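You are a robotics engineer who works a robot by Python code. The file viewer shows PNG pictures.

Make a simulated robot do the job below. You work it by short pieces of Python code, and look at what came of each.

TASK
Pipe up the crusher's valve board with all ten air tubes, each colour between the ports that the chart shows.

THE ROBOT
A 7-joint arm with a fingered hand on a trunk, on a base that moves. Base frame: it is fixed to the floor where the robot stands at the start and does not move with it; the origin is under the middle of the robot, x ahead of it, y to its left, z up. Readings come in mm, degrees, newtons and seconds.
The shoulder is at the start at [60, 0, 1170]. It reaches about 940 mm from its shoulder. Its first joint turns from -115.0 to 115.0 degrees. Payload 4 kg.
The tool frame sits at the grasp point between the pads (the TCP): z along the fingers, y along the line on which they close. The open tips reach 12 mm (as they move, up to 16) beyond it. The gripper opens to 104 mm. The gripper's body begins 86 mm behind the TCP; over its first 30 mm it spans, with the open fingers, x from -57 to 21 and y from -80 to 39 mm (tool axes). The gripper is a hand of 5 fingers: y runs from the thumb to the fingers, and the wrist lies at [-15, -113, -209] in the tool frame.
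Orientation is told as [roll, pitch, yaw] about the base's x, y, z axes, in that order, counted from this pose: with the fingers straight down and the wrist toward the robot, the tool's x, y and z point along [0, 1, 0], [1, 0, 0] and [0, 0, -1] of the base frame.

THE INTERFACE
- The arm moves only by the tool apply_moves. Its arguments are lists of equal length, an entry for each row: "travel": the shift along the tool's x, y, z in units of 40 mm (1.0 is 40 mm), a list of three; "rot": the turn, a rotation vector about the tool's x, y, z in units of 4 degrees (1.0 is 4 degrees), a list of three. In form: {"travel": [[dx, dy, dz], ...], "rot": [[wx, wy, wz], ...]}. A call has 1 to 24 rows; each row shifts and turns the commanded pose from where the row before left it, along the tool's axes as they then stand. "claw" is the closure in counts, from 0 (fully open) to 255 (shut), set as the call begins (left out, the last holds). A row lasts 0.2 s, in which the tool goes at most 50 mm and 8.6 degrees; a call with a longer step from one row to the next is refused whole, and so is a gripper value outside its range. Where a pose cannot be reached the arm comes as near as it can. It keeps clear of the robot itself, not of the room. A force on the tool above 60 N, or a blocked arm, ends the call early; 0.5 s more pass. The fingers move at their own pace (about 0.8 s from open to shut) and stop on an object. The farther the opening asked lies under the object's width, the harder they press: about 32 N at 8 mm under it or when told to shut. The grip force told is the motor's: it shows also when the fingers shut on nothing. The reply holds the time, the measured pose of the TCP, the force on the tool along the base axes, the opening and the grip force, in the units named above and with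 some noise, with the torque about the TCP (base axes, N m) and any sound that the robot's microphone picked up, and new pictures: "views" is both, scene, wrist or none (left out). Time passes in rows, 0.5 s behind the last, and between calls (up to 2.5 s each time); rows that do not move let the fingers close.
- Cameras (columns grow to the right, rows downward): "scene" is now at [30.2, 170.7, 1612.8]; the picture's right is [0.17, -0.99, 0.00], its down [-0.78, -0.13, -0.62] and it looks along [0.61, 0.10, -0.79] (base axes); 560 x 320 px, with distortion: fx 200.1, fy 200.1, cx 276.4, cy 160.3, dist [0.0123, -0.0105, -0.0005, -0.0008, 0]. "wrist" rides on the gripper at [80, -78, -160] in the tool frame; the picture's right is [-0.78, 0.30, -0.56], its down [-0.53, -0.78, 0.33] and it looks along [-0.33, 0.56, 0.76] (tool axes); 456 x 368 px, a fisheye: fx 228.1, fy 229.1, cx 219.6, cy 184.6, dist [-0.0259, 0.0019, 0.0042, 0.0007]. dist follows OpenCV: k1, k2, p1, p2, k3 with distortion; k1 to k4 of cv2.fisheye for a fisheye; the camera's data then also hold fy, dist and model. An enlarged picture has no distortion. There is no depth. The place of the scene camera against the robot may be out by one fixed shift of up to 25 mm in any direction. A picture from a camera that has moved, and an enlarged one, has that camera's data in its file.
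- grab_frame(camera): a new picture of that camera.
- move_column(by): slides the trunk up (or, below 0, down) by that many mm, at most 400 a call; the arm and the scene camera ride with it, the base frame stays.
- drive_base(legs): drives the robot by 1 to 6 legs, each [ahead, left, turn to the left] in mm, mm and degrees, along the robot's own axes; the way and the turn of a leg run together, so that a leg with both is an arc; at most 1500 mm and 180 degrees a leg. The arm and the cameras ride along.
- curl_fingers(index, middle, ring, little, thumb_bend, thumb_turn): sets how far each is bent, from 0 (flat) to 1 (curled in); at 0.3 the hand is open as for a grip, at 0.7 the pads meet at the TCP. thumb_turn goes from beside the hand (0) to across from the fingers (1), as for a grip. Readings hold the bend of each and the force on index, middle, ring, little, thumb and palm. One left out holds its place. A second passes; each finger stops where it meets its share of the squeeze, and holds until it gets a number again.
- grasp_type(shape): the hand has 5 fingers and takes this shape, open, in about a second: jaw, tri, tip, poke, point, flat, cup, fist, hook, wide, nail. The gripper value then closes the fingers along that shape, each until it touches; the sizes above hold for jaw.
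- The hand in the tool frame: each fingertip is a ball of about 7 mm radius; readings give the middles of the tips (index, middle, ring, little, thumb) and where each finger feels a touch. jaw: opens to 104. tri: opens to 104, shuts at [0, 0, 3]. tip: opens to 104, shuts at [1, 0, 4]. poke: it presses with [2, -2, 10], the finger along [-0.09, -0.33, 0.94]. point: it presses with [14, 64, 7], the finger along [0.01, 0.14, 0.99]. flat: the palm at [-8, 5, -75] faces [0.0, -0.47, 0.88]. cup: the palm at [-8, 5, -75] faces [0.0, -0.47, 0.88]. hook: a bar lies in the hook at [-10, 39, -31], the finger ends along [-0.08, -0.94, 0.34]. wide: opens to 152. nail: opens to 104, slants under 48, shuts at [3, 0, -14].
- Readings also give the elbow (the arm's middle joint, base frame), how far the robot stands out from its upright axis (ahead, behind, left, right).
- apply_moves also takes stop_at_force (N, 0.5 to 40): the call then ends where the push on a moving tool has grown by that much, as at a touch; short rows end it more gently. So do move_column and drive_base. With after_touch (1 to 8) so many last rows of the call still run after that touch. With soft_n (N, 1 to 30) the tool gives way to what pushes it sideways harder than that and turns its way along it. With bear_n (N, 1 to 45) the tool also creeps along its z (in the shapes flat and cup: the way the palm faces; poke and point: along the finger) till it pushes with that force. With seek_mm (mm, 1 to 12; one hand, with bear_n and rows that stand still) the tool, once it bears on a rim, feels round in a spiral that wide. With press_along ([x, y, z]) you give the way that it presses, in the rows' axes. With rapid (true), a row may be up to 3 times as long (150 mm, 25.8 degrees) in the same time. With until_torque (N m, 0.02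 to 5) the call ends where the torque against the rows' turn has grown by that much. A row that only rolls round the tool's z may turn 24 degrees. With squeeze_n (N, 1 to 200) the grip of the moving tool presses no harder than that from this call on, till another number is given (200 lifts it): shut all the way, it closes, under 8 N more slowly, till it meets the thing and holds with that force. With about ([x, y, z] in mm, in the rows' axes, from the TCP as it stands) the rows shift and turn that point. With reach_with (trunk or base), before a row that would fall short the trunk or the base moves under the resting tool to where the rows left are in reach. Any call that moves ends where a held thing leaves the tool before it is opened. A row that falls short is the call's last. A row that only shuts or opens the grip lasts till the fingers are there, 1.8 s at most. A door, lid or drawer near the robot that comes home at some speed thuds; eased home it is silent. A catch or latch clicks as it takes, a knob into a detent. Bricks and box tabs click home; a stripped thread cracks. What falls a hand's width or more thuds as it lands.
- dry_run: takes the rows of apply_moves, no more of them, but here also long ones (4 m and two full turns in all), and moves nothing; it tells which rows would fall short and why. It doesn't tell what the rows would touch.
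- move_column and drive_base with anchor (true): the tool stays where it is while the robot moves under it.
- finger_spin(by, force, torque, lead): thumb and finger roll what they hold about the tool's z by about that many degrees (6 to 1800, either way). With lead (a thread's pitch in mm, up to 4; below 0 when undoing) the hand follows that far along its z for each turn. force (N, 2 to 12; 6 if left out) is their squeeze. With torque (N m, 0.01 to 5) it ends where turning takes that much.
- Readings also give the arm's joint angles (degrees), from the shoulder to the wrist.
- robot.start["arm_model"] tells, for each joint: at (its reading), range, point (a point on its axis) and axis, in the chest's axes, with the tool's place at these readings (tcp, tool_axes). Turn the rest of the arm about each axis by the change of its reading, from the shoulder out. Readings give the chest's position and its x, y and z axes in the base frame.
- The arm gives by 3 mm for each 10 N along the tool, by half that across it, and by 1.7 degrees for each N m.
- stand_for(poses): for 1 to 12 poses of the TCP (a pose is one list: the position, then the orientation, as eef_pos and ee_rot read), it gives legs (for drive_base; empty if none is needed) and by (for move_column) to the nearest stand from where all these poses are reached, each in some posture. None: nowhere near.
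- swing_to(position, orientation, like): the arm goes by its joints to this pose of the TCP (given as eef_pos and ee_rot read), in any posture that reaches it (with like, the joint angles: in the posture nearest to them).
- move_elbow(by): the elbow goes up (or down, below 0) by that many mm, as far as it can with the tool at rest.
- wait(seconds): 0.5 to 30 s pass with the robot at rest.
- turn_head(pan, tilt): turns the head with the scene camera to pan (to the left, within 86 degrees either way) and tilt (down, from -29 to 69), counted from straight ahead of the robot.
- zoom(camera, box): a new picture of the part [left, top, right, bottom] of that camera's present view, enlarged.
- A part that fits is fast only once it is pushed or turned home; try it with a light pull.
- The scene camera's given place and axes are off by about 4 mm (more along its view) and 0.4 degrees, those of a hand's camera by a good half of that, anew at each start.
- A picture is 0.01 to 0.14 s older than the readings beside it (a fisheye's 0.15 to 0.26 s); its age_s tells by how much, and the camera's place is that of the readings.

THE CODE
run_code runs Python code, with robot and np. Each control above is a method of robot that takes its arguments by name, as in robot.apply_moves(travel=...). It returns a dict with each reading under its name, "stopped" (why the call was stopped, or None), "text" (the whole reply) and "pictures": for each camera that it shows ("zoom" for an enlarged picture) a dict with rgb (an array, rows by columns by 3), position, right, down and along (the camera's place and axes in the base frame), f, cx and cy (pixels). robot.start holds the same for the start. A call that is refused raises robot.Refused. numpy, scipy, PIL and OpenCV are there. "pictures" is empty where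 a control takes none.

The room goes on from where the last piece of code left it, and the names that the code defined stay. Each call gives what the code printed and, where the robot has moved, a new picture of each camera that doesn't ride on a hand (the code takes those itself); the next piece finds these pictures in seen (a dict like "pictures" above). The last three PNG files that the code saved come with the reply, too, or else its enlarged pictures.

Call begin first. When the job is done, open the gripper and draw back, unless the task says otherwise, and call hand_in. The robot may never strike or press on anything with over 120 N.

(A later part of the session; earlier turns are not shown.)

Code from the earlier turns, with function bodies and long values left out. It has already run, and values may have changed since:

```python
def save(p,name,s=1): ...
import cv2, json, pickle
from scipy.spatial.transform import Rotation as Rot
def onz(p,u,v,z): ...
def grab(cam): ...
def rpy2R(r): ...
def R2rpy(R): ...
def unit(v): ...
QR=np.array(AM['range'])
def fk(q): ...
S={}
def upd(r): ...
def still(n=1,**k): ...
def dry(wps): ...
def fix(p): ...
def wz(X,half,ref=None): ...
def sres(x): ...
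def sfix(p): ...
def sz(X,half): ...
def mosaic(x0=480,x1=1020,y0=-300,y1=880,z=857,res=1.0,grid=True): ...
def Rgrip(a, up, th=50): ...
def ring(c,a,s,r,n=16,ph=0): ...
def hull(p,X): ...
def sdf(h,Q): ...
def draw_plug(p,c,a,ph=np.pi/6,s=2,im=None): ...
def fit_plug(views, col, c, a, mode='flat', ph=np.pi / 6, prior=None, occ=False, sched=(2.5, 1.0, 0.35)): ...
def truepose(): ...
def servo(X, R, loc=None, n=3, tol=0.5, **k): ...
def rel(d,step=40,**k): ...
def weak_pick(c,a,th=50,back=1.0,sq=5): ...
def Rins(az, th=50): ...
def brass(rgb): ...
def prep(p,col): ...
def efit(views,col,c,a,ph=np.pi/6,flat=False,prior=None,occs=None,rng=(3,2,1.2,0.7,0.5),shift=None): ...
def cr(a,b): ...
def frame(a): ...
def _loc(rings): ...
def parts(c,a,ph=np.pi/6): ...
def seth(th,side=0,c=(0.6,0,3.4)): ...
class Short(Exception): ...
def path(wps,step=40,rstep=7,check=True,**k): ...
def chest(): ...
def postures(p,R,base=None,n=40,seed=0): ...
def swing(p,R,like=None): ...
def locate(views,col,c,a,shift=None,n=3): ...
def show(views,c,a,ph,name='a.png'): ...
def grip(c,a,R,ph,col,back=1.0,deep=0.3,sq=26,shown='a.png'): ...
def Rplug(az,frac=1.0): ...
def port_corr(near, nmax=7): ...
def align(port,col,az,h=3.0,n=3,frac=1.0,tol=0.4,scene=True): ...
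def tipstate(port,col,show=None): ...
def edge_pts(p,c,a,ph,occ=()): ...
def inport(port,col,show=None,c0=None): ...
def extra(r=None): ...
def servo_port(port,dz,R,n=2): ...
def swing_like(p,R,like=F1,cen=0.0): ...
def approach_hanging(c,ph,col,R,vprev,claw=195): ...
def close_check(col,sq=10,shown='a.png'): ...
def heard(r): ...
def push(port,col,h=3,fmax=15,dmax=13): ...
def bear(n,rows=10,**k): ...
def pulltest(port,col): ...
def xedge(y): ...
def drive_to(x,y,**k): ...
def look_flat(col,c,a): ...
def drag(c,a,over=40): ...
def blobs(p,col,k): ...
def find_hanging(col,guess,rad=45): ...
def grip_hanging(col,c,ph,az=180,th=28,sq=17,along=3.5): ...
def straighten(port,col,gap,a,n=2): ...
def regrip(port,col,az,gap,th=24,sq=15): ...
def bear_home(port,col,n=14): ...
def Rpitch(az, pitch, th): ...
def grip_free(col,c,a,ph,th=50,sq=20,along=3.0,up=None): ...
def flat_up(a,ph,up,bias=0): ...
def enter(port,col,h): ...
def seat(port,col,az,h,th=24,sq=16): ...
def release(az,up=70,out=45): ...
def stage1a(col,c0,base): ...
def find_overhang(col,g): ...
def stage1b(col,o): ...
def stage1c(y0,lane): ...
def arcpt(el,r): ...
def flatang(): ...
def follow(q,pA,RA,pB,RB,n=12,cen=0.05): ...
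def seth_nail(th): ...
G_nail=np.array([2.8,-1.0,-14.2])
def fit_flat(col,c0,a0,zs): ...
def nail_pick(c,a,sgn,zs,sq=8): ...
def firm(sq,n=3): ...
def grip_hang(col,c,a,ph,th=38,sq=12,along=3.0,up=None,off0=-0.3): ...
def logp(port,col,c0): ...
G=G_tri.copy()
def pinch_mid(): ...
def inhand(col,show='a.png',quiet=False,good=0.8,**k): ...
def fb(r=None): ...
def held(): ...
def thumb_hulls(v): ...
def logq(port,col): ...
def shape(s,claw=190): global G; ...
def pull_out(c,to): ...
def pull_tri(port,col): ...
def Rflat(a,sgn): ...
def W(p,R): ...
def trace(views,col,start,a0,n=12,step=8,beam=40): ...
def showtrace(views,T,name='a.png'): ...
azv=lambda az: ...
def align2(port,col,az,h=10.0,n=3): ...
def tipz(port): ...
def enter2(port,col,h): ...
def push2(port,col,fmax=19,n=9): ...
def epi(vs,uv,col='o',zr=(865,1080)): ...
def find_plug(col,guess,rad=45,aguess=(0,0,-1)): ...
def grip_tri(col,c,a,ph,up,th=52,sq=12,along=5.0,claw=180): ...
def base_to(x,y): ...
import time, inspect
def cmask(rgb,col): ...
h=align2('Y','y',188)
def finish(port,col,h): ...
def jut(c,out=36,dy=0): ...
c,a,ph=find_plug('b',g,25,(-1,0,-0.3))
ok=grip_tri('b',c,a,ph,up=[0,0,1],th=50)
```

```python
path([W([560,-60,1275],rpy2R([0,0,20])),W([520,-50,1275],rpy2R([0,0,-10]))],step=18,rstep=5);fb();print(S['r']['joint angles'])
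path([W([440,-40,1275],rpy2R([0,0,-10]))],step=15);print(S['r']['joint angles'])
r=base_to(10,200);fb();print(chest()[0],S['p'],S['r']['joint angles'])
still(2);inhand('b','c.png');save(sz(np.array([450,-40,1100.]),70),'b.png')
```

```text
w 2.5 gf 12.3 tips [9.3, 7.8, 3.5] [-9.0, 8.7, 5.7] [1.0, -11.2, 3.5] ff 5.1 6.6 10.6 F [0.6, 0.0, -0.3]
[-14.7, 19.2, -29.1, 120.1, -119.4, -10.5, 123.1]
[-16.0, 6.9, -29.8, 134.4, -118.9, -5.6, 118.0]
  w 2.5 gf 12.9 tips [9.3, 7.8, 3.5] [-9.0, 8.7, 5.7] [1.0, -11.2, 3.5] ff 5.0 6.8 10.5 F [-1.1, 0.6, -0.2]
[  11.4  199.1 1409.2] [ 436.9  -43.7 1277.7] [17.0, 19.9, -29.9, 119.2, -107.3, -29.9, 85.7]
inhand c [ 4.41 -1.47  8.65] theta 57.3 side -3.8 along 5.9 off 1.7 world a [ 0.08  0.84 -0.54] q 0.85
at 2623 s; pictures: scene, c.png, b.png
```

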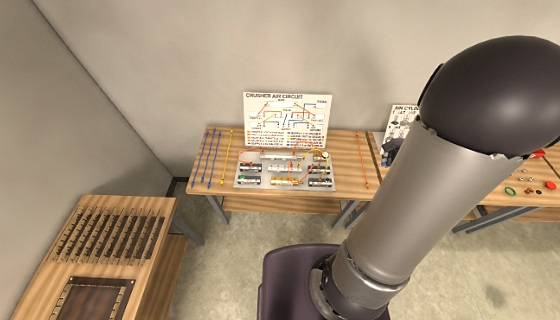

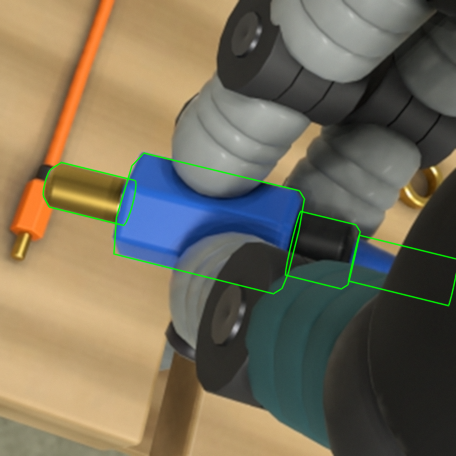

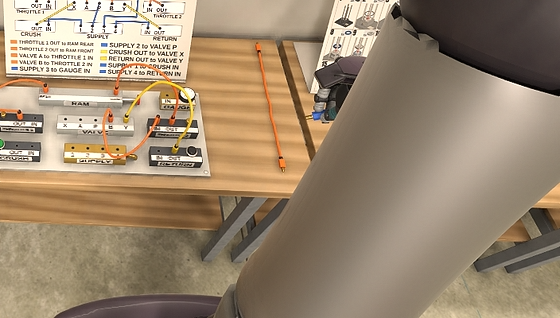

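```python
path([W([430,60,1180],rpy2R([0,0,-10]))],step=18);fb();print(S['r']['joint angles'])
r=base_to(10,290);r=upd(robot.move_column(by=-85));fb()
path([W([430,200,1020],rpy2R([-10,0,-5]))],step=15);fb();still(2);print(chest()[0],S['p'],S['r']['joint angles'])
inhand('b','c.png');save(sz(np.array([470,150,900.]),60),'b.png');save(fix(grab('wrist')),'a.png')
print(dry([W([470,190,1000],Rplug(90)),W([582,138,930],Rplug(92))]))
```

```text
w 2.4 gf 11.8 tips [9.3, 7.8, 3.5] [-9.0, 8.7, 5.7] [1.0, -11.2, 3.5] ff 5.0 6.7 10.5 F [-0.4, 0.2, -0.8]
[5.5, 29.0, -25.1, 133.7, -49.6, -26.9, 39.4]
  w 2.4 gf 12.1 tips [9.3, 7.8, 3.5] [-9.0, 8.7, 5.7] [1.0, -11.2, 3.5] ff 5.1 6.7 10.5 F [-0.2, -0.5, -1.0]
  w 2.4 gf 12.0 tips [9.3, 7.8, 3.5] [-9.0, 8.7, 5.7] [1.0, -11.2, 3.5] ff 5.0 6.7 10.4 F [0.0, -0.2, 0.1]
[  11.8  288.5 1323.6] [ 430.4  202.5 1022.9] [-16.2, 48.0, -28.8, 134.6, -13.5, -37.1, 18.3]
inhand c [ 4.93 -1.    7.84] theta 54.5 side -4.1 along 5.9 off 0.5 world a [-0.01  0.7  -0.71] q 0.65
every row is in reach
fingertips at the last pose, as now bent (base frame): [[587.0, 143.0, 922.0], [588.0, 132.0, 936.0], [570.0, 180.0, 989.0], [568.0, 176.0, 1001.0], [569.0, 139.0, 928.0]]
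at 2637 s; pictures: scene, c.png, b.png, a.png
```

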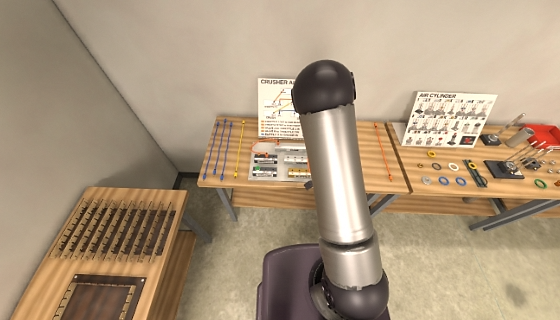

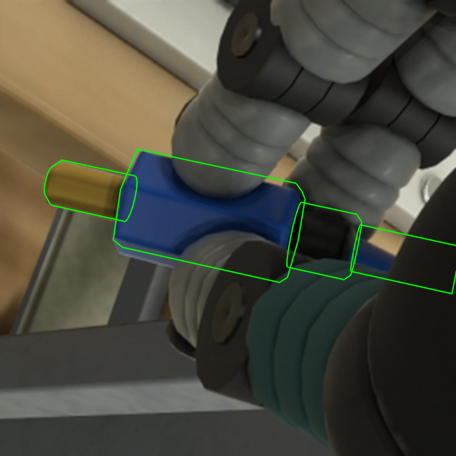

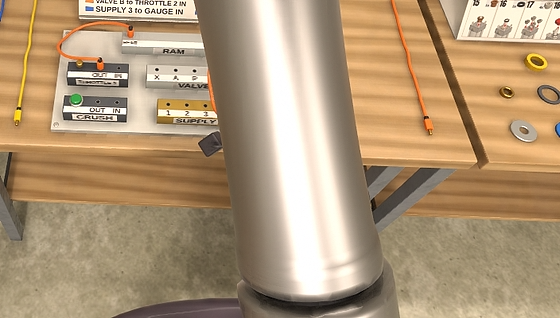

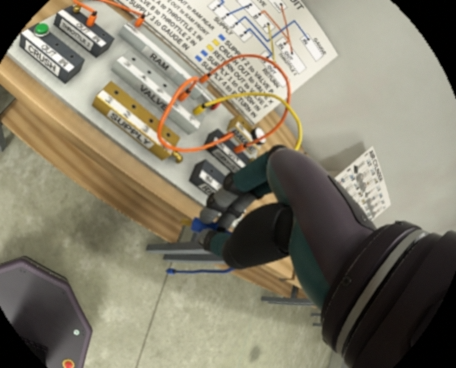

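```python
R1=Rplug(92);Rm=Rot.from_rotvec(0.5*Rot.from_matrix(R1@S['R'].T).as_rotvec()).as_matrix()@S['R']
path([W([510,175,1015],Rm),W([565,150,985],R1)],step=10,rstep=4);fb();still(2);print(S['r']['joint angles'])
inhand('b','c.png');save(sz(np.array([540,120,900.]),45),'b.png');save(fix(grab('wrist')),'a.png')
```

```text
w 2.1 gf 12.2 tips [9.3, 7.8, 3.5] [-9.0, 8.7, 5.7] [2.6, -11.2, 2.6] ff 5.2 6.1 10.5 F [0.0, 0.2, -0.4]
[-53.5, 95.4, -56.1, 106.2, 34.3, -14.7, 1.6]
inhand c [ 5.26 -1.62  8.3 ] theta 57.8 side 2.6 along 6.1 off 1.8 world a [ 0.11  0.06 -0.99] q 0.64
at 2644 s; pictures: scene, c.png, b.png, a.png
```

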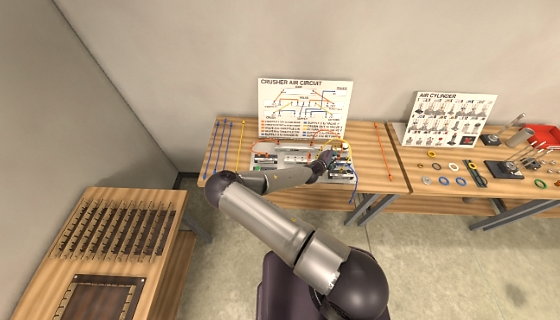

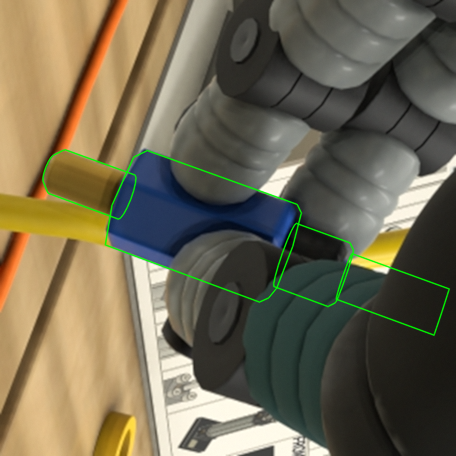

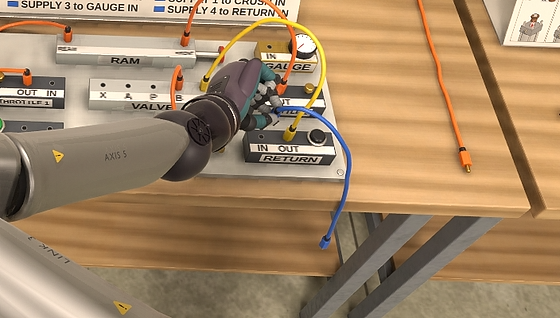

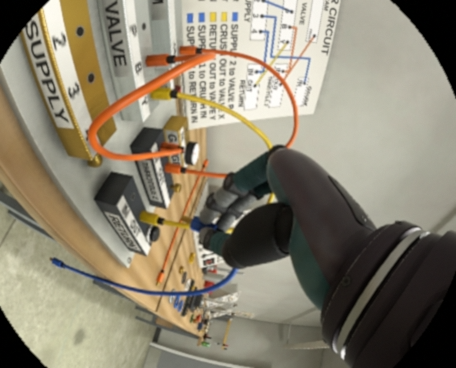

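```python
path([W([580,139,948],Rplug(95,0.5))],step=8,rstep=3);still(2);fb()
h=align2('Rin','b',95);print(h,S['r']['mean force']);save(fix(grab('wrist')),'b.png')
```

```text
STOPPED: stopped in row 1: the held thing left the tool; the commanded pose is now the measured one
  w 0.0 gf 11.9 tips [9.3, 3.3, 3.0] [-8.4, 0.4, 2.8] [0.6, -4.4, 1.6] ff 0.0 0.0 0.0 F [-0.1, -0.05, -0.01]
tip-port [-24.55  12.33  74.75] tilt 18.0 th 52.8 side -21.8 along -2.6 q 0.18 5 F [-0.1, -0.05, -0.01]
Traceback (most recent call last):
  File "code264", line 2, in <module>
    h=align2('Rin','b',95);print(h,S['r']['mean force']);save(fix(grab('wrist')),'b.png')
  File "code211", line 6, in align2
    if H['q']<0.5: save(H['im'],'a.png');raise Exception('poor fit')
                                         ^^^^^^^^^^^^^^^^^^^^^^^^^^^
Exception: poor fit
at 2647 s; pictures: scene, a.png
```

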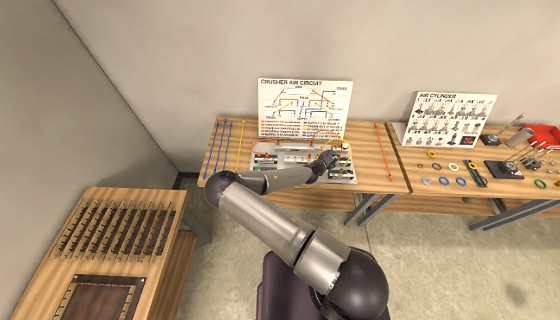

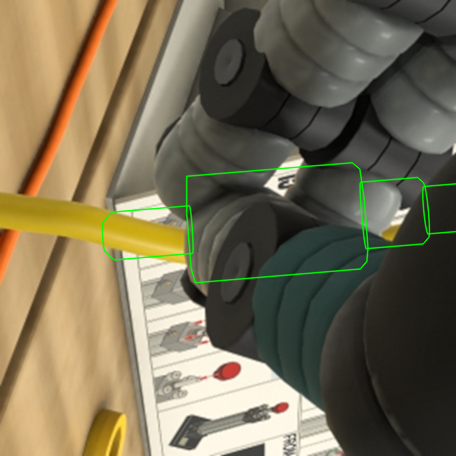

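```python
print(S['r']['text'][:300])
still(2,claw=190);rel([-40,20,60],step=20)
s=sfix(grab('scene'));save(s,'a.png');save(sz(np.array([480,50,400.]),70),'b.png');save(fix(grab('wrist')),'c.png')
```

```text
clock: 2646.5
eef_pos: [563.0, 152.6, 987.0]
ee_rot: [-54.4, -3.9, 2.2]
contact_force: [0.3, -1.0, 0.0]
mean force: [-0.1, -0.05, -0.01]
wrist_torque: [-0.01, 0.04, -0.01]
gripper_width: 0.0
gripper_force: 11.9
shape: tri
bend: [0.71, 0.72, 1.0, 1.0, 0.71, 1.0]
finger forces: [0.0, 0.0, 0.0, 0.0, 0.
at 2649 s; pictures: scene, a.png, b.png, c.png
```

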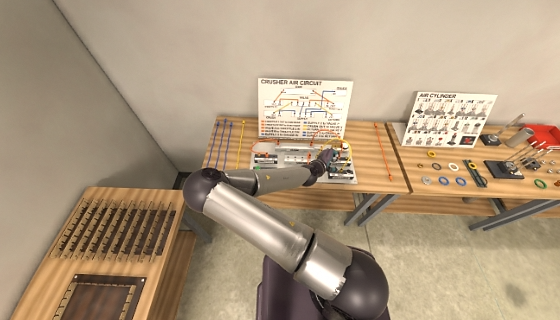

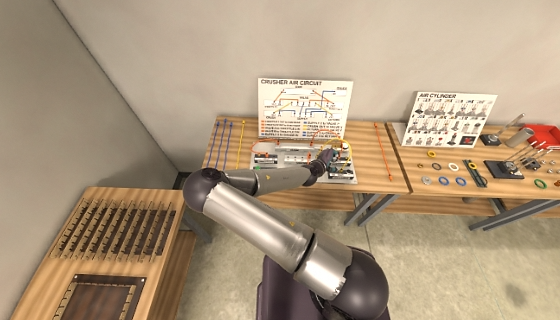

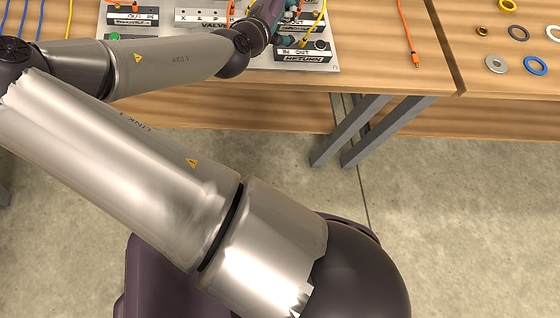

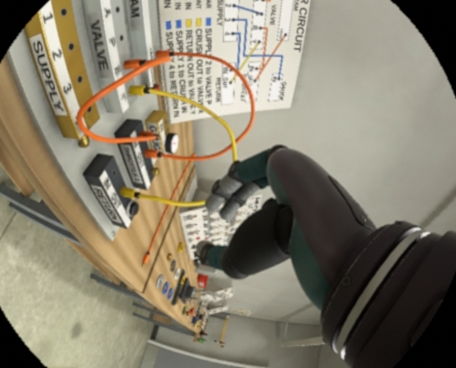

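```python
path([([450,160,1120],rpy2R([-20,0,10])),([420,100,1120],rpy2R([10,0,30]))],step=30);still(2);print(S['r']['joint angles'])
w=fix(grab('wrist'));save(cv2.resize(w['rgb'],None,fx=2,fy=2),'a.png')
```

```text
[24.7, 37.9, -26.1, 110.2, -112.4, -60.6, 57.9]
at 2653 s; pictures: scene, a.png
```

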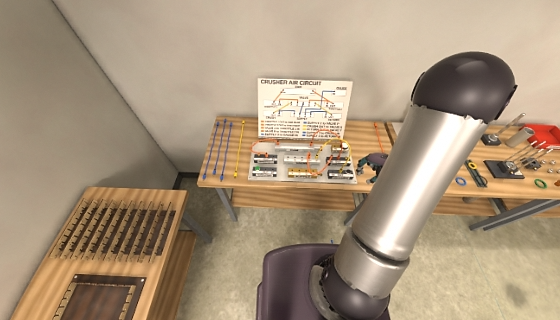

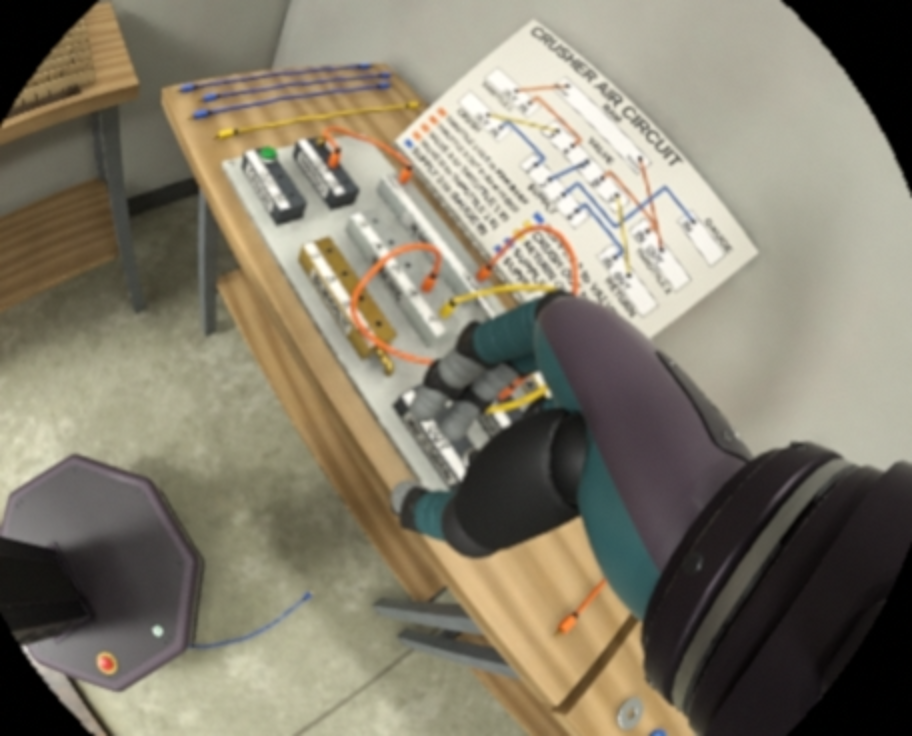

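```python
A=onz(w,154,298.5,6);B=onz(w,95,323,6);print(A,B,chest()[0],S['r']['stands out'])
save(wz(B,22,w),'a.png');save(wz((A+B)/2,50,w),'b.png')
```

```text
[439.93 -49.99   6.  ] [79.33 21.67  6.  ] [  10.6  286.9 1323.6] [474.0, 276.0, 276.0, 346.0]
at 2653 s; pictures: a.png, b.png
```

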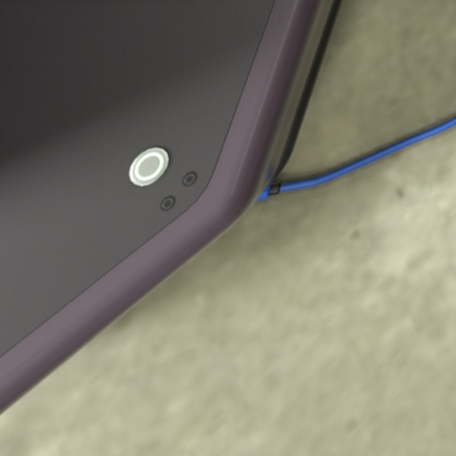

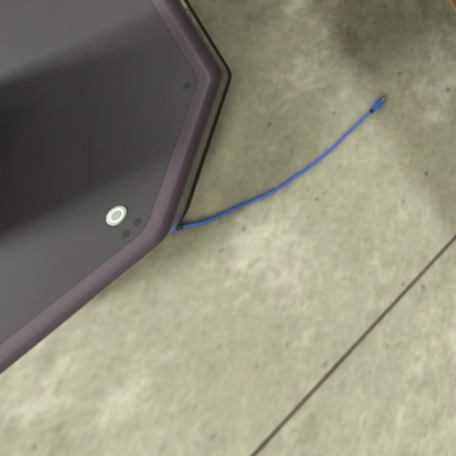

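```python
r=drive_to(10,450);print(r['stopped'],chest()[0],S['p'])
w=fix(grab('wrist'));save(wz((A+B)/2,55,w),'b.png');save(wz(B,10,w),'a.png')
for o in postures(np.array([80,20,30.]),rpy2R([0,0,90]),base=[10,450,480]):print(o[0].round(),round(o[1]),o[2].round())
```

```text
None [  10.6  449.3 1324.3] [ 419.9  262.  1119.5]
[  57.   99.  -60.   64. -114.  -91.  -27.] 24 [256. 158. 422.]
[ 61.  95. -51.  64.  57.  86. 155.] 17 [241. 144. 450.]
[ 101.   85.   24.   64.  -25.   74. -164.] 8 [  3. 106. 512.]
[110.  90.  41.  64. 136. -80.  25.] 2 [-48. 119. 478.]
at 2655 s; pictures: scene, b.png, a.png
```

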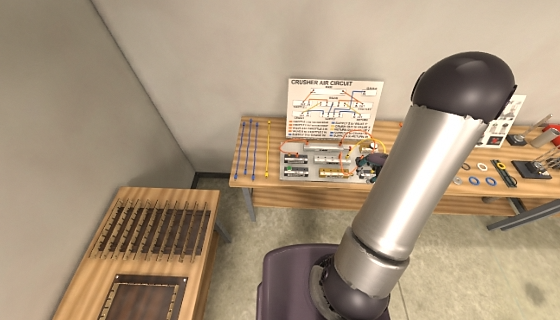

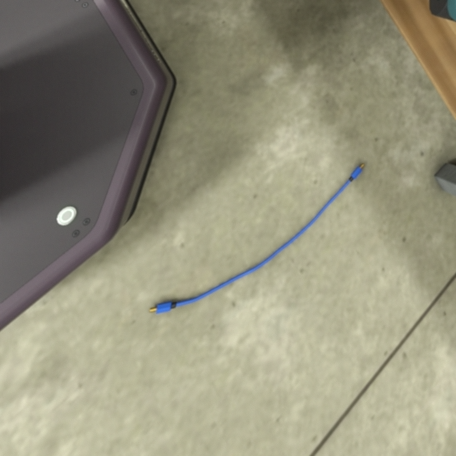

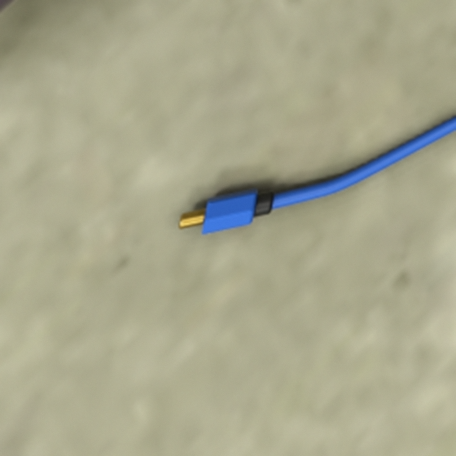

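```python
v=wz(B,10,w);t_=onz(v,181,222,6);k_=onz(v,265,203,6);c0=onz(v,230,212,6);a0=unit(t_-k_);print(c0,a0,R2rpy(Rflat(a0,1)))
for base in ([10,450,480],[60,430,480],[100,430,480],[150,400,480]):
    print(base)
    for o in postures(c0+[0,0,14],Rflat(a0,1),base=base):print('  ',o[0].round(),round(o[1]),o[2].round())
print(QR)
```

```text
[76.28 25.06  6.  ] [-0.8   0.59  0.  ] [ 0.    0.   53.56]
[10, 450, 480]
   [  67.   95.  -51.   67. -105.  -89.   -5.] 26 [206. 128. 446.]
   [ 103.   83.   13.   67.    4.   63. -154.] 9 [-10. 110. 524.]
[60, 430, 480]
   [  70.   96.  -52.   71. -106.  -89.  -11.] 26 [236. 100. 442.]
   [ 108.   81.   10.   71.    4.   63. -160.] 4 [ 15.  98. 533.]
   [ 73.  93. -47.  71.  69.  85. 170.] 2 [222.  94. 460.]
[100, 430, 480]
   [  75.   98.  -55.   68. -106.  -90.  -14.] 25 [251.  94. 432.]
   [ 77.  94. -49.  68.  68.  86. 167.] 5 [236.  88. 452.]
   [ 110.   82.    7.   68.    5.   65. -164.] 2 [ 42. 102. 530.]
[150, 400, 480]
   [  79.   99.  -57.   71. -107.  -90.  -21.] 25 [278.  59. 425.]
   [ 81.  95. -51.  71.  67.  86. 160.] 12 [263.  54. 447.]
   [ 112.   80.    1.   71.    9.   64. -172.] 0 [ 80.  78. 538.]
[[-112.  112.]
 [ -18.  155.]
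 [-147.  147.]
 [   2.  152.]
 [-164.  164.]
 [-115.  115.]
 [-172.  172.]]
at 2655 s; pictures: 5150_zoom.png
```

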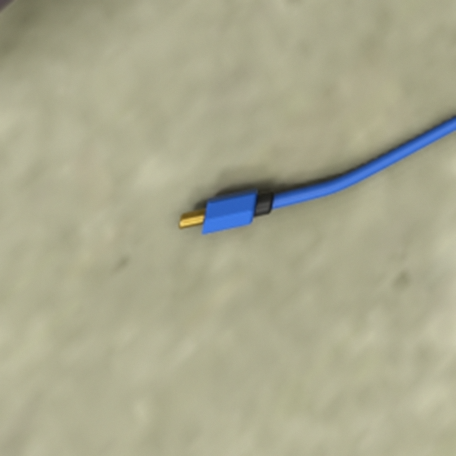

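```python
shape('nail',190)
Rf=Rflat(a0,1)
path([([330,60,1100],rpy2R([0,0,45])),([76,25,1000],Rf)],step=40);print(S['r']['joint angles'],S['r']['elbow'])
r=upd(robot.move_column(by=-400));r=upd(robot.move_column(by=-400));print(r['stopped'],S['p'],chest()[0],S['r']['joint angles'])
save(fix(grab('wrist')),'a.png')
```

```text
[74.5, 68.8, -33.4, 79.0, -132.4, -83.0, 2.3] [154.8, 133.8, 1450.9]
None [ 73.9  24.2 196.8] [  9.7 448.8 524.6] [74.5, 69.0, -33.3, 78.9, -132.4, -82.8, 2.4]
at 2672 s; pictures: scene, a.png
```

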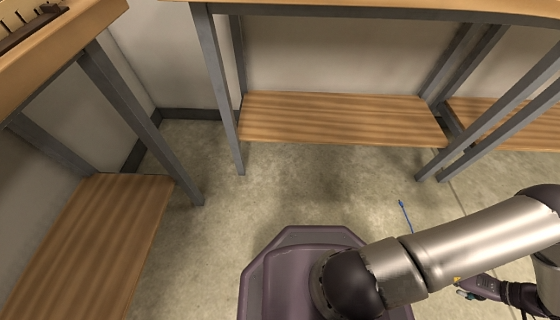

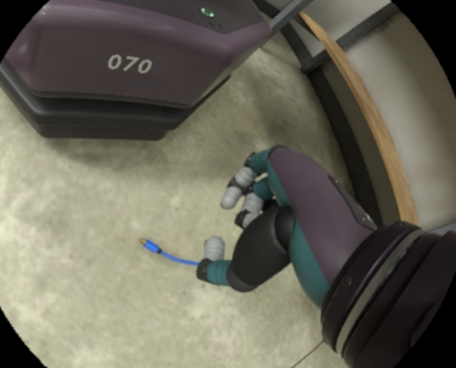

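```python
r=upd(robot.move_column(by=-55));path([([76,25,95],Rf)],step=25);still(2)
w=fix(grab('wrist'));v=wz(c0,40,w);bl=blobs(v,'b',int(8.5*v['f']/((c0-v['position'])@v['along']))|1);print(bl)
c0=onz(v,*bl[0][0],6);print(c0)
c,a,q=fit_flat('b',c0,a0,0)
path([(c+[0,0,45],Rflat(a,1))],step=15);still(2)
c,a,q=fit_flat('b',c,a,0);print(S['r']['joint angles'])
```

```text
[(array([251.44, 202.65]), np.int32(1440))]
[77.66 25.87  6.  ]
flat plug [76.82 26.5   6.  ] [-0.77  0.63  0.  ] [0.9482418298721313]
flat plug [77.84 26.55  6.  ] [-0.77  0.63  0.  ] [0.9613098502159119]
[76.3, 79.8, -30.5, 73.9, -126.7, -76.6, 2.1]
at 2677 s; pictures: scene, c.png
```

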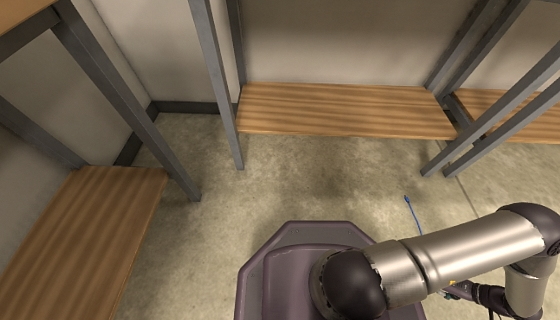

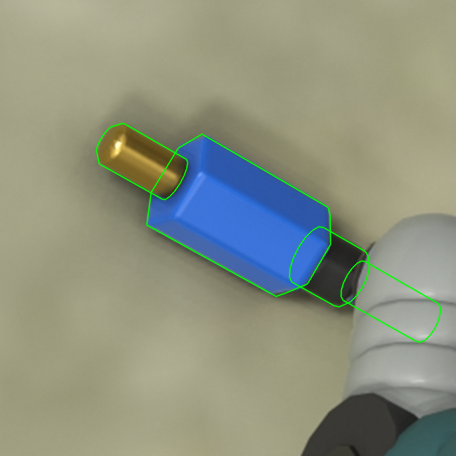

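```python
ok=nail_pick(c,a,1,0);print(ok,S['p'])
if ok:
    path([([110,10,150],S['R'])],step=15);fb();save(wz(S['p']+S['R']@G_nail,30),'b.png')
```

```text
[-0.92  0.03  7.03] [0.2, 0.15, -0.71]
  w 23.4 gf 0.1 tips [2.2, 19.5, -14.2]  [1.8, -19.6, -14.6] ff 4.4 0.0 0.0 F [0.08, 0.33, 1.81]
[ 0.04 -0.55  2.4 ]
  w 9.2 gf 4.7 tips [3.9, 10.7, -14.0]  [3.2, -13.5, -16.3] ff 6.2 0.1 5.4 F [0.42, 0.35, 3.02]
  w 8.9 gf 4.9 tips [3.9, 10.7, -14.0]  [3.2, -13.5, -16.3] ff 4.2 0.0 3.9 F [0.3, 1.3, 0.1]
  w 7.4 gf 8.2 tips [3.2, 9.5, -14.1]  [1.0, -13.9, -15.1] ff 7.3 0.1 6.7 F [0.17, -0.32, -0.08]
True [80.4 24.3  7.8]
  w 7.4 gf 7.9 tips [3.3, 10.6, -13.3]  [1.0, -13.9, -15.1] ff 7.1 0.0 6.6 F [-0.7, 0.4, -0.2]
at 2692 s; pictures: scene, a.png, b.png
```

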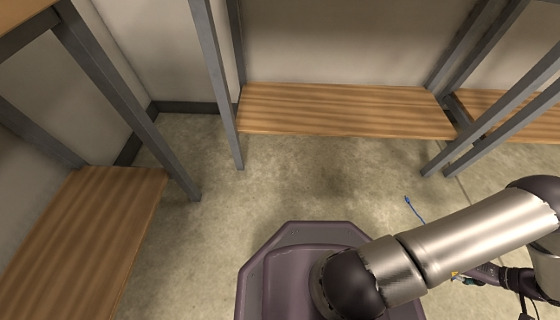

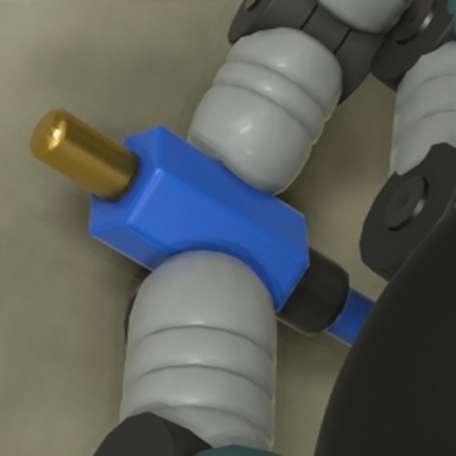

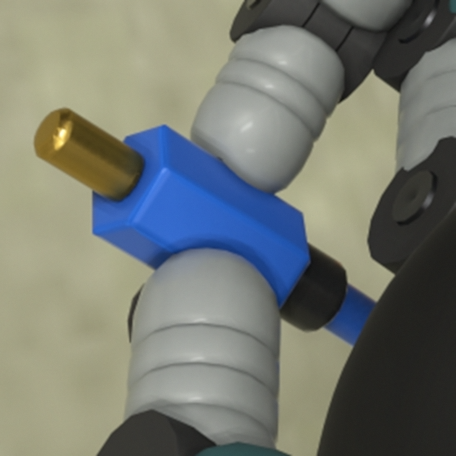

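```python
def chk():
    fb()
    if not held(): raise Exception('lost')
path([([230,-20,300],rpy2R([0,0,60]))],step=18);chk()
for by in (400,400,100): r=upd(robot.move_column(by=by));chk()
path([([400,-50,1290],rpy2R([0,0,75]))],step=22);chk();print(S['r']['joint angles'])
r=base_to(10,60);chk()
path([([740,-75,1285],rpy2R([0,0,90]))],step=22);chk();print(S['r']['joint angles'])
save(wz(S['p']+S['R']@G_nail,30),'b.png');save(fix(grab('wrist')),'a.png')
```

```text
w 6.8 gf 8.2 tips [3.3, 10.6, -13.3]  [2.6, -13.9, -15.1] ff 7.4 0.0 7.4 F [0.6, 0.2, -1.3]
  w 7.1 gf 7.7 tips [4.0, 8.5, -13.7]  [3.4, -14.2, -14.8] ff 8.3 0.0 8.4 F [-0.1, -0.1, -0.4]
  w 6.0 gf 8.2 tips [3.9, 10.5, -12.8]  [1.7, -13.0, -15.1] ff 7.2 0.0 7.2 F [-0.1, 0.5, -1.0]
  w 5.8 gf 8.3 tips [3.8, 8.8, -13.4]  [2.1, -12.0, -15.0] ff 5.0 0.1 5.4 F [0.7, -0.1, -1.0]
Traceback (most recent call last):
  File "code273", line 6, in <module>
    path([([400,-50,1290],rpy2R([0,0,75]))],step=22);chk();print(S['r']['joint angles'])
    ~~~~^^^^^^^^^^^^^^^^^^^^^^^^^^^^^^^^^^^^^^^^^^^^
  File "code43", line 6, in path
    if not t.startswith('every'): raise Short(t.split('\n')[0])
                                  ^^^^^^^^^^^^^^^^^^^^^^^^^^^^^
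Short: would fall short: row 4 (row 4: joint 6 at its end (1 is at the shoulder); short by 18.0 mm and 1.0 degrees; no clear posture reaches the last pose from here; it does with the base 0.0 mm ahead and -100.0 to the left; it does with the tool turned by [-13.0, -8.0, 0.0] degrees about the base axes; with reach_with the robot looks for a place from which the rows are in reach)
at 2709 s; pictures: scene
```

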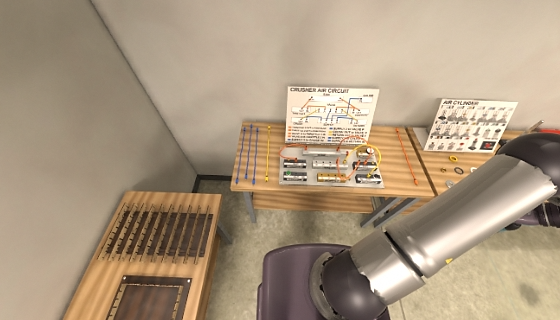

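```python
r=base_to(10,280);chk()
path([([400,-50,1280],rpy2R([0,0,70]))],step=25);chk();print(S['r']['joint angles'])
r=base_to(60,0);chk()
path([([720,-75,1275],rpy2R([0,0,85]))],step=25);chk();print(S['r']['joint angles'])
save(wz(S['p']+S['R']@G_nail,30),'b.png');save(fix(grab('wrist')),'a.png')
```

```text
STOPPED: stopped in leg 1: the held thing left the tool; the commanded pose is now the measured one
base: stopped in leg 1: the held thing left the tool; the commanded pose is now the measured one
  w 0.0 gf 7.8 tips [3.2, 3.4, -14.1]  [2.6, -7.2, -15.6] ff 0.0 0.0 0.0 F [0.5, -0.3, -0.4]
Traceback (most recent call last):
  File "code274", line 1, in <module>
    r=base_to(10,280);chk()
                      ~~~^^
  File "code273", line 3, in chk
    if not held(): raise Exception('lost')
                   ^^^^^^^^^^^^^^^^^^^^^^^
Exception: lost
at 2711 s; pictures: scene
```

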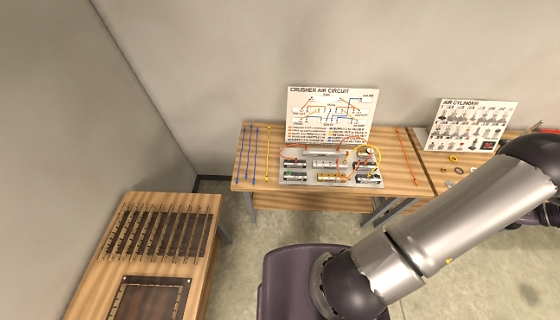

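```python
print(S['p'],chest()[0]);still(2,claw=190)
w=fix(grab('wrist'));save(cv2.resize(w['rgb'],None,fx=2,fy=2),'a.png');save(wz(np.array([250,-30,0.]),70,w),'b.png')
```

```text
[ 228.4  -19.  1202.1] [   8.6  447.8 1371.3]
at 2713 s; pictures: scene, a.png, b.png
```

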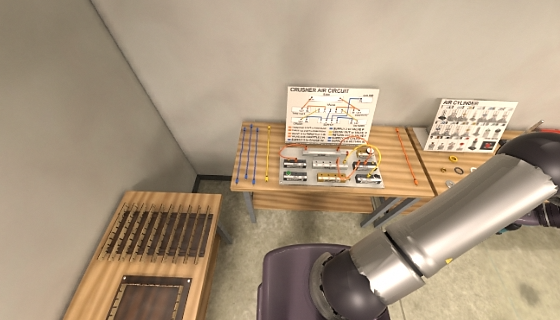

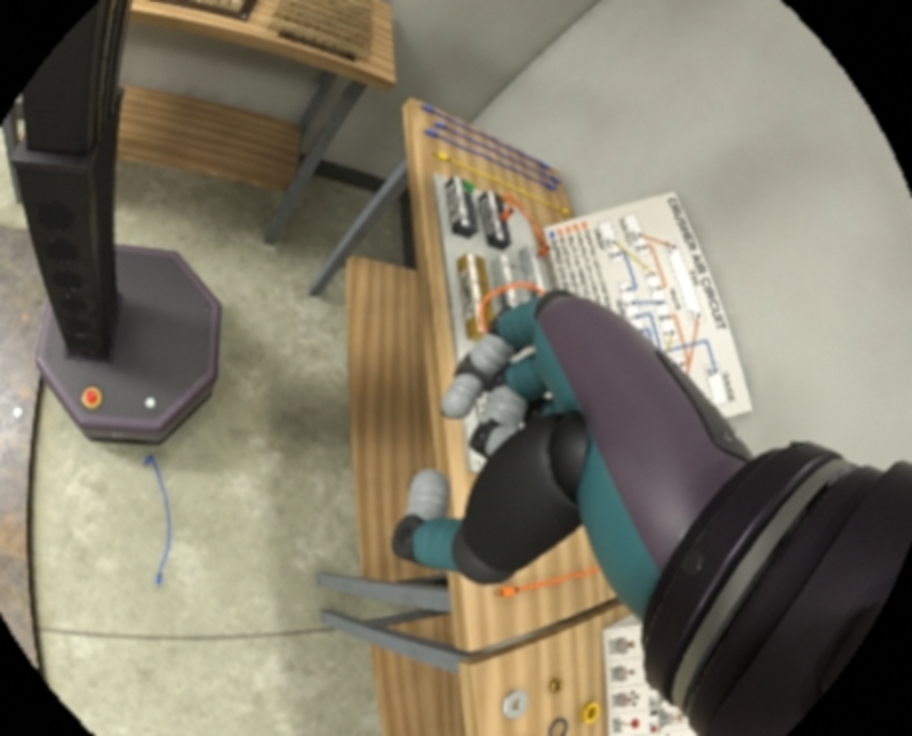

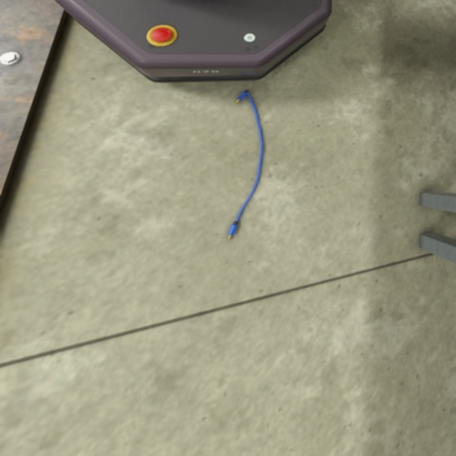

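```python
v=wz(np.array([250,-30,0.]),70,w);A=onz(v,244,95,6);B=onz(v,234,230,6);print(A,B)
v=wz(A,8,w);save(v,'a.png');save(wz(B,8,w),'b.png');vA=v
```

```text
[ 79.15 163.87   6.  ] [  88.88 -177.83    6.  ]
at 2713 s; pictures: a.png, b.png
```

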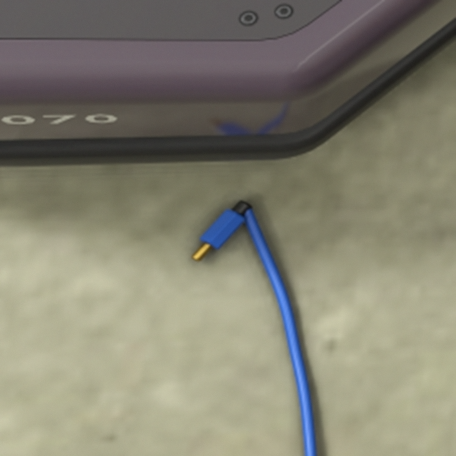

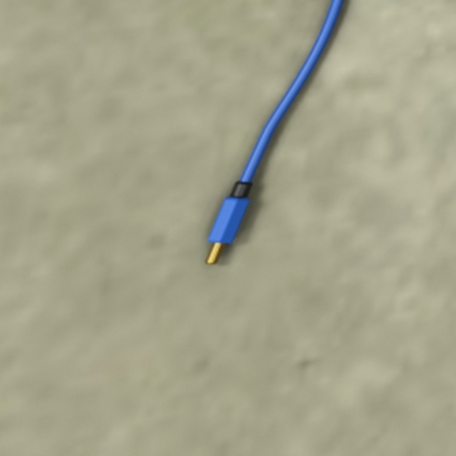

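```python
t_=onz(vA,197,260,6);k_=onz(vA,243,207,6);c0=onz(vA,222,231,6);a0=unit(t_-k_);tb=unit(onz(vA,280,285,3)-k_);print(c0,a0,tb,np.degrees(np.arccos(a0@tb)))
for sgn in (1,-1):
  for base in ([10,550,480],[100,550,480],[170,550,480]):
    print(sgn,R2rpy(Rflat(a0,sgn)),base)
    for o in postures(c0+[0,0,14],Rflat(a0,sgn),base=base):print('  ',o[0].round(),round(o[1]),o[2].round())
```

```text
[ 74.78 160.2    6.  ] [-0.54 -0.84  0.  ] [ 0.42 -0.91 -0.05] 57.59586356902633
1 [  0.     0.   147.42] [10, 550, 480]
   [ 37.  97. -54.  85.  51.  59. 111.] 56 [346. 338. 438.]
   [  31.  107.  -66.   85. -113.  -70.  -76.] 45 [356. 376. 375.]
   [ 90.  79.  19.  85. 126. -61.  -4.] 22 [ 68. 205. 548.]
1 [  0.     0.   147.42] [100, 550, 480]
   [ 47.  98. -55.  88.  52.  53. 101.] 57 [397. 296. 430.]
   [  40.  109.  -67.   88. -111.  -64.  -86.] 46 [412. 335. 365.]
   [ 95.  76.   9.  88. 127. -53. -12.] 17 [131. 209. 562.]
1 [  0.     0.   147.42] [170, 550, 480]
   [ 55.  99. -56.  87.  53.  49.  93.] 56 [426. 264. 423.]
   [  49.  111.  -68.   87. -109.  -60.  -94.] 44 [444. 301. 357.]
   [ 99.  76.   3.  87. 128. -48. -19.] 13 [177. 213. 564.]
-1 [  0.     0.   -32.58] [10, 550, 480]
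   [ 70.  86. -37. 103. -58. -71.  22.] 42 [186. 219. 505.]
   [  64.   91.  -44.  103.  127.   77. -153.] 19 [220. 232. 474.]
-1 [  0.     0.   -32.58] [100, 550, 480]
   [ 81.  90. -44.  97. -64. -78.  22.] 31 [216. 203. 479.]
   [  80.   91.  -45.   97.  118.   79. -158.] 14 [222. 204. 473.]
   [ 112.   75.   -8.   97.   89.   44. -167.] 0 [ 33. 235. 573.]
-1 [  0.     0.   -32.58] [170, 550, 480]
   [ 89.  93. -49.  90. -67. -82.  23.] 23 [235. 199. 459.]
   [  91.   92.  -46.   90.  110.   80. -158.] 14 [224. 198. 470.]
   [ 112.   78.  -19.   90.   86.   55. -162.] 0 [102. 231. 553.]
   [112.  78. -19.  90. -94. -55.  18.] 0 [102. 231. 553.]
at 2713 s; pictures: none, as the robot has not moved
```

```python
r=drive_to(10,545);print(r['stopped'])
Rf=Rflat(a0,1)
path([([200,100,1080],rpy2R([0,0,100])),([76,150,1030],Rf)],step=40);print(S['r']['joint angles'],S['r']['elbow'])
assert S['r']['elbow'][0]<400
r=upd(robot.move_column(by=-400));r=upd(robot.move_column(by=-400));r=upd(robot.move_column(by=-90));print(r['stopped'],S['p'],chest()[0],S['r']['joint angles'])
path([(c0+[0,0,85],Rf)],step=25);still(2)
c,a,q=fit_flat('b',c0,a0,0)
path([(c+[0,0,45],Rflat(a,1))],step=15);still(2)
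c,a,q=fit_flat('b',c,a,0);print(S['r']['joint angles']);save(fix(grab('wrist')),'a.png')
```

```text
None
[38.1, 77.9, -54.3, 94.0, -145.1, -61.2, -68.1] [341.1, 334.5, 1444.8]
None [ 75.1 149.8 140.7] [ 11.2 547.1 480.5] [37.8, 77.9, -54.8, 94.2, -144.8, -61.6, -68.4]
flat plug [ 77.23 161.99   6.  ] [-0.56 -0.83 -0.  ] [0.8997682929039001]
flat plug [ 77.07 161.68   6.  ] [-0.57 -0.82 -0.  ] [0.9288498163223267]
[39.9, 88.6, -48.9, 88.5, -139.4, -56.9, -63.5]
at 2735 s; pictures: scene, c.png, a.png
```

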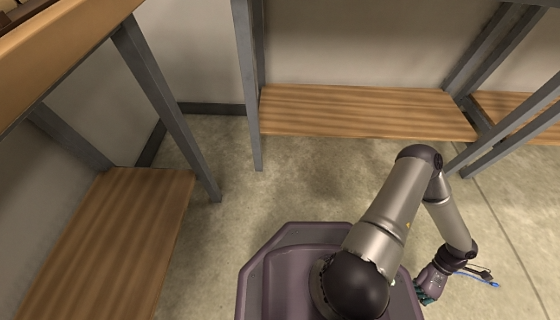

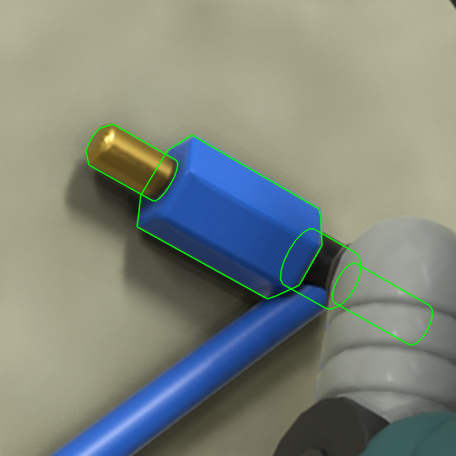

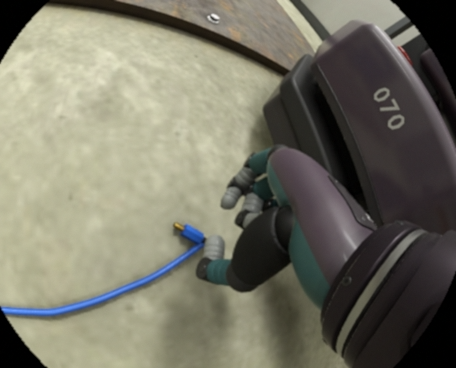

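```python
v=wz(c,24);R=Rflat(a,1)
for uv in [(318,297),(200,372),(80,450)]:
    print(R.T@(onz(v,*uv,3.0)-c))
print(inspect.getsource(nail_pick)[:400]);
for cl in (205,212):
    still(3,claw=cl);print(cl,S['r']['fingertips'][0],S['r']['fingertips'][4])
```

```text
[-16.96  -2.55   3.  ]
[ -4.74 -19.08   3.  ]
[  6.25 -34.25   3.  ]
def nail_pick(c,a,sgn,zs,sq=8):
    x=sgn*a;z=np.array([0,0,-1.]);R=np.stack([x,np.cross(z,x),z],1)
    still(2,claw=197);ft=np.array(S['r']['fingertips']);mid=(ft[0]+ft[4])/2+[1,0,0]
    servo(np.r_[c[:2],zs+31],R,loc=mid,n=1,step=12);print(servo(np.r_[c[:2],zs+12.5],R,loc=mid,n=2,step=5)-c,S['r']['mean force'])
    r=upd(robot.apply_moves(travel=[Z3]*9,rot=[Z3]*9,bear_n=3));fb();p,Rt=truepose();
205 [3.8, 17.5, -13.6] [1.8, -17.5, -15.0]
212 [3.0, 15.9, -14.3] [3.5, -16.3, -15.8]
at 2737 s; pictures: scene, 5234_zoom.png
```

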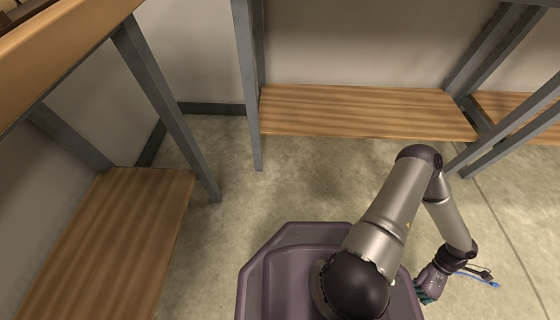

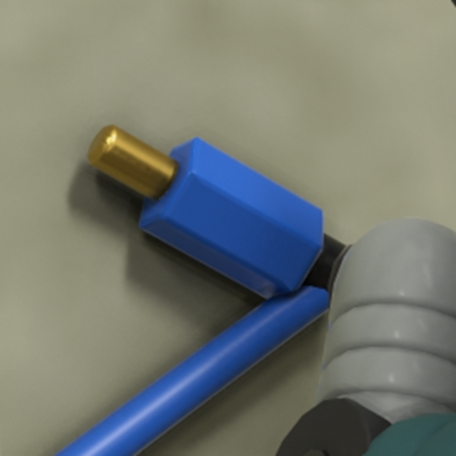

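```python
src=inspect.getsource(nail_pick).replace('sq=8):','sq=8,claw=197):').replace('claw=197);ft','claw=claw);ft');exec(src)
still(2,claw=190)
ok=nail_pick(c+2.5*a+1.7*R[:,1],a,1,0,claw=208);print(ok,S['p'])
if ok:
    path([([100,100,130],S['R'])],step=15);fb();save(wz(S['p']+S['R']@G_nail,30),'b.png')
```

```text
[-0.27  0.39  6.82] [0.2, 0.15, -0.38]
  w 19.1 gf 0.1 tips [2.9, 16.9, -12.5]  [1.2, -16.6, -14.7] ff 0.0 0.1 0.2 F [0.31, -0.4, 2.16]
[ 0.59 -0.03  4.62]
  w 8.7 gf 5.2 tips [4.2, 10.0, -14.2]  [3.1, -12.9, -15.4] ff 5.1 0.1 5.0 F [0.53, -0.16, 2.78]
  w 8.5 gf 5.2 tips [4.2, 10.0, -14.2]  [3.1, -12.9, -15.4] ff 4.2 0.0 4.1 F [0.6, 0.2, -0.1]
  w 6.6 gf 8.4 tips [3.4, 10.0, -12.9]  [3.1, -12.9, -15.4] ff 5.9 0.0 5.7 F [-0.12, -0.13, -0.21]
True [ 77.5 163.7   9.4]
  w 6.8 gf 8.0 tips [4.8, 8.9, -12.6]  [3.1, -12.9, -15.4] ff 7.0 0.0 6.7 F [-0.4, 0.1, 0.4]
at 2752 s; pictures: scene, a.png, b.png
```

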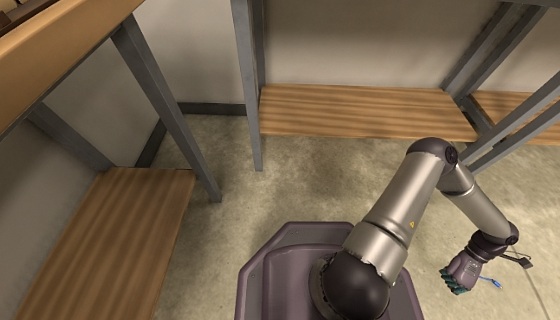

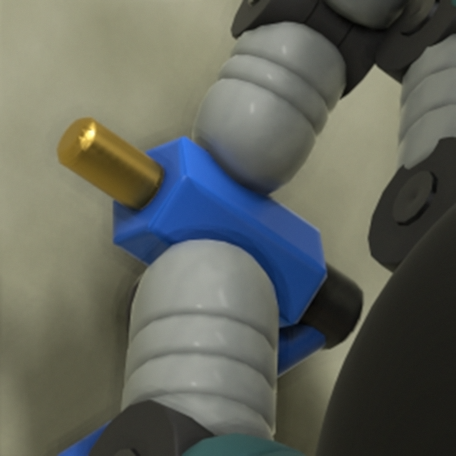

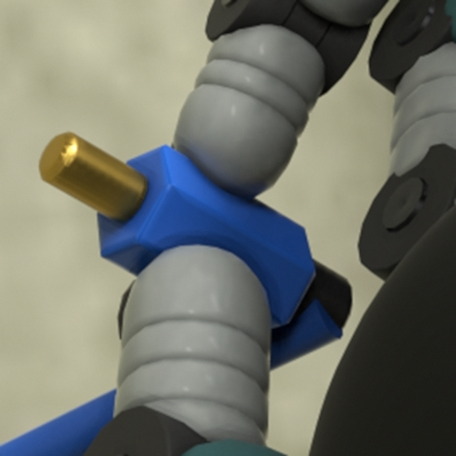

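```python
q=np.array(S['r']['joint angles'])
seq=[((100,100,130),147,(11,547,480)),((250,200,320),105,(11,547,480)),((250,200,1250),105,(11,547,1410)),((380,490,1275),90,(11,547,1410))]
def simq(q,seq):
    for (p0,y0,b0),(p1,y1,b1) in zip(seq[:-1],seq[1:]):
        q,mx=follow(q,np.array(p0,float)-b0,rpy2R([0,0,y0]),np.array(p1,float)-b1,rpy2R([0,0,y1]));print(p1,q.round(),round(mx,1),(np.array(b1)+fk(q)[2][3]).round())
    return q
q=simq(q,seq)
q=simq(q,[((520,-75,1275),90,(150,-18,1410)),((790,-75,1260),90,(150,-18,1410)),((720,-75,1130),90,(150,-18,1410)),((580,-75,960),90,(150,-18,1410)),((460,-75,850),90,(150,-18,1410))])
```

```text
(250, 200, 320) [  24.   62.  -67.   88. -136. -105.  -25.] 0.0 [355. 420. 642.]
(250, 200, 1250) [  26.   59.  -62.   88. -140. -102.  -22.] 0.0 [ 340.  415. 1592.]
(380, 490, 1275) [ -19.   33.  -57.  116. -126.  -84.   25.] 0.0 [ 249.  605. 1705.]
(790, -75, 1260) [  -2.   63.  -41.   55. -112.  -94.   55.] 0.0 [ 521.  -11. 1570.]
(720, -75, 1130) [  -5.   67.  -39.   75. -108.  -83.   36.] 0.0 [ 532.    9. 1545.]
(580, -75, 960) [ -1.  80. -31.  92. -97. -68.   7.] 0.0 [ 555.  -12. 1469.]
(460, -75, 850) [  8.  95. -22.  95. -87. -59. -15.] 0.0 [ 555.  -66. 1377.]
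at 2752 s; pictures: none, as the robot has not moved
```

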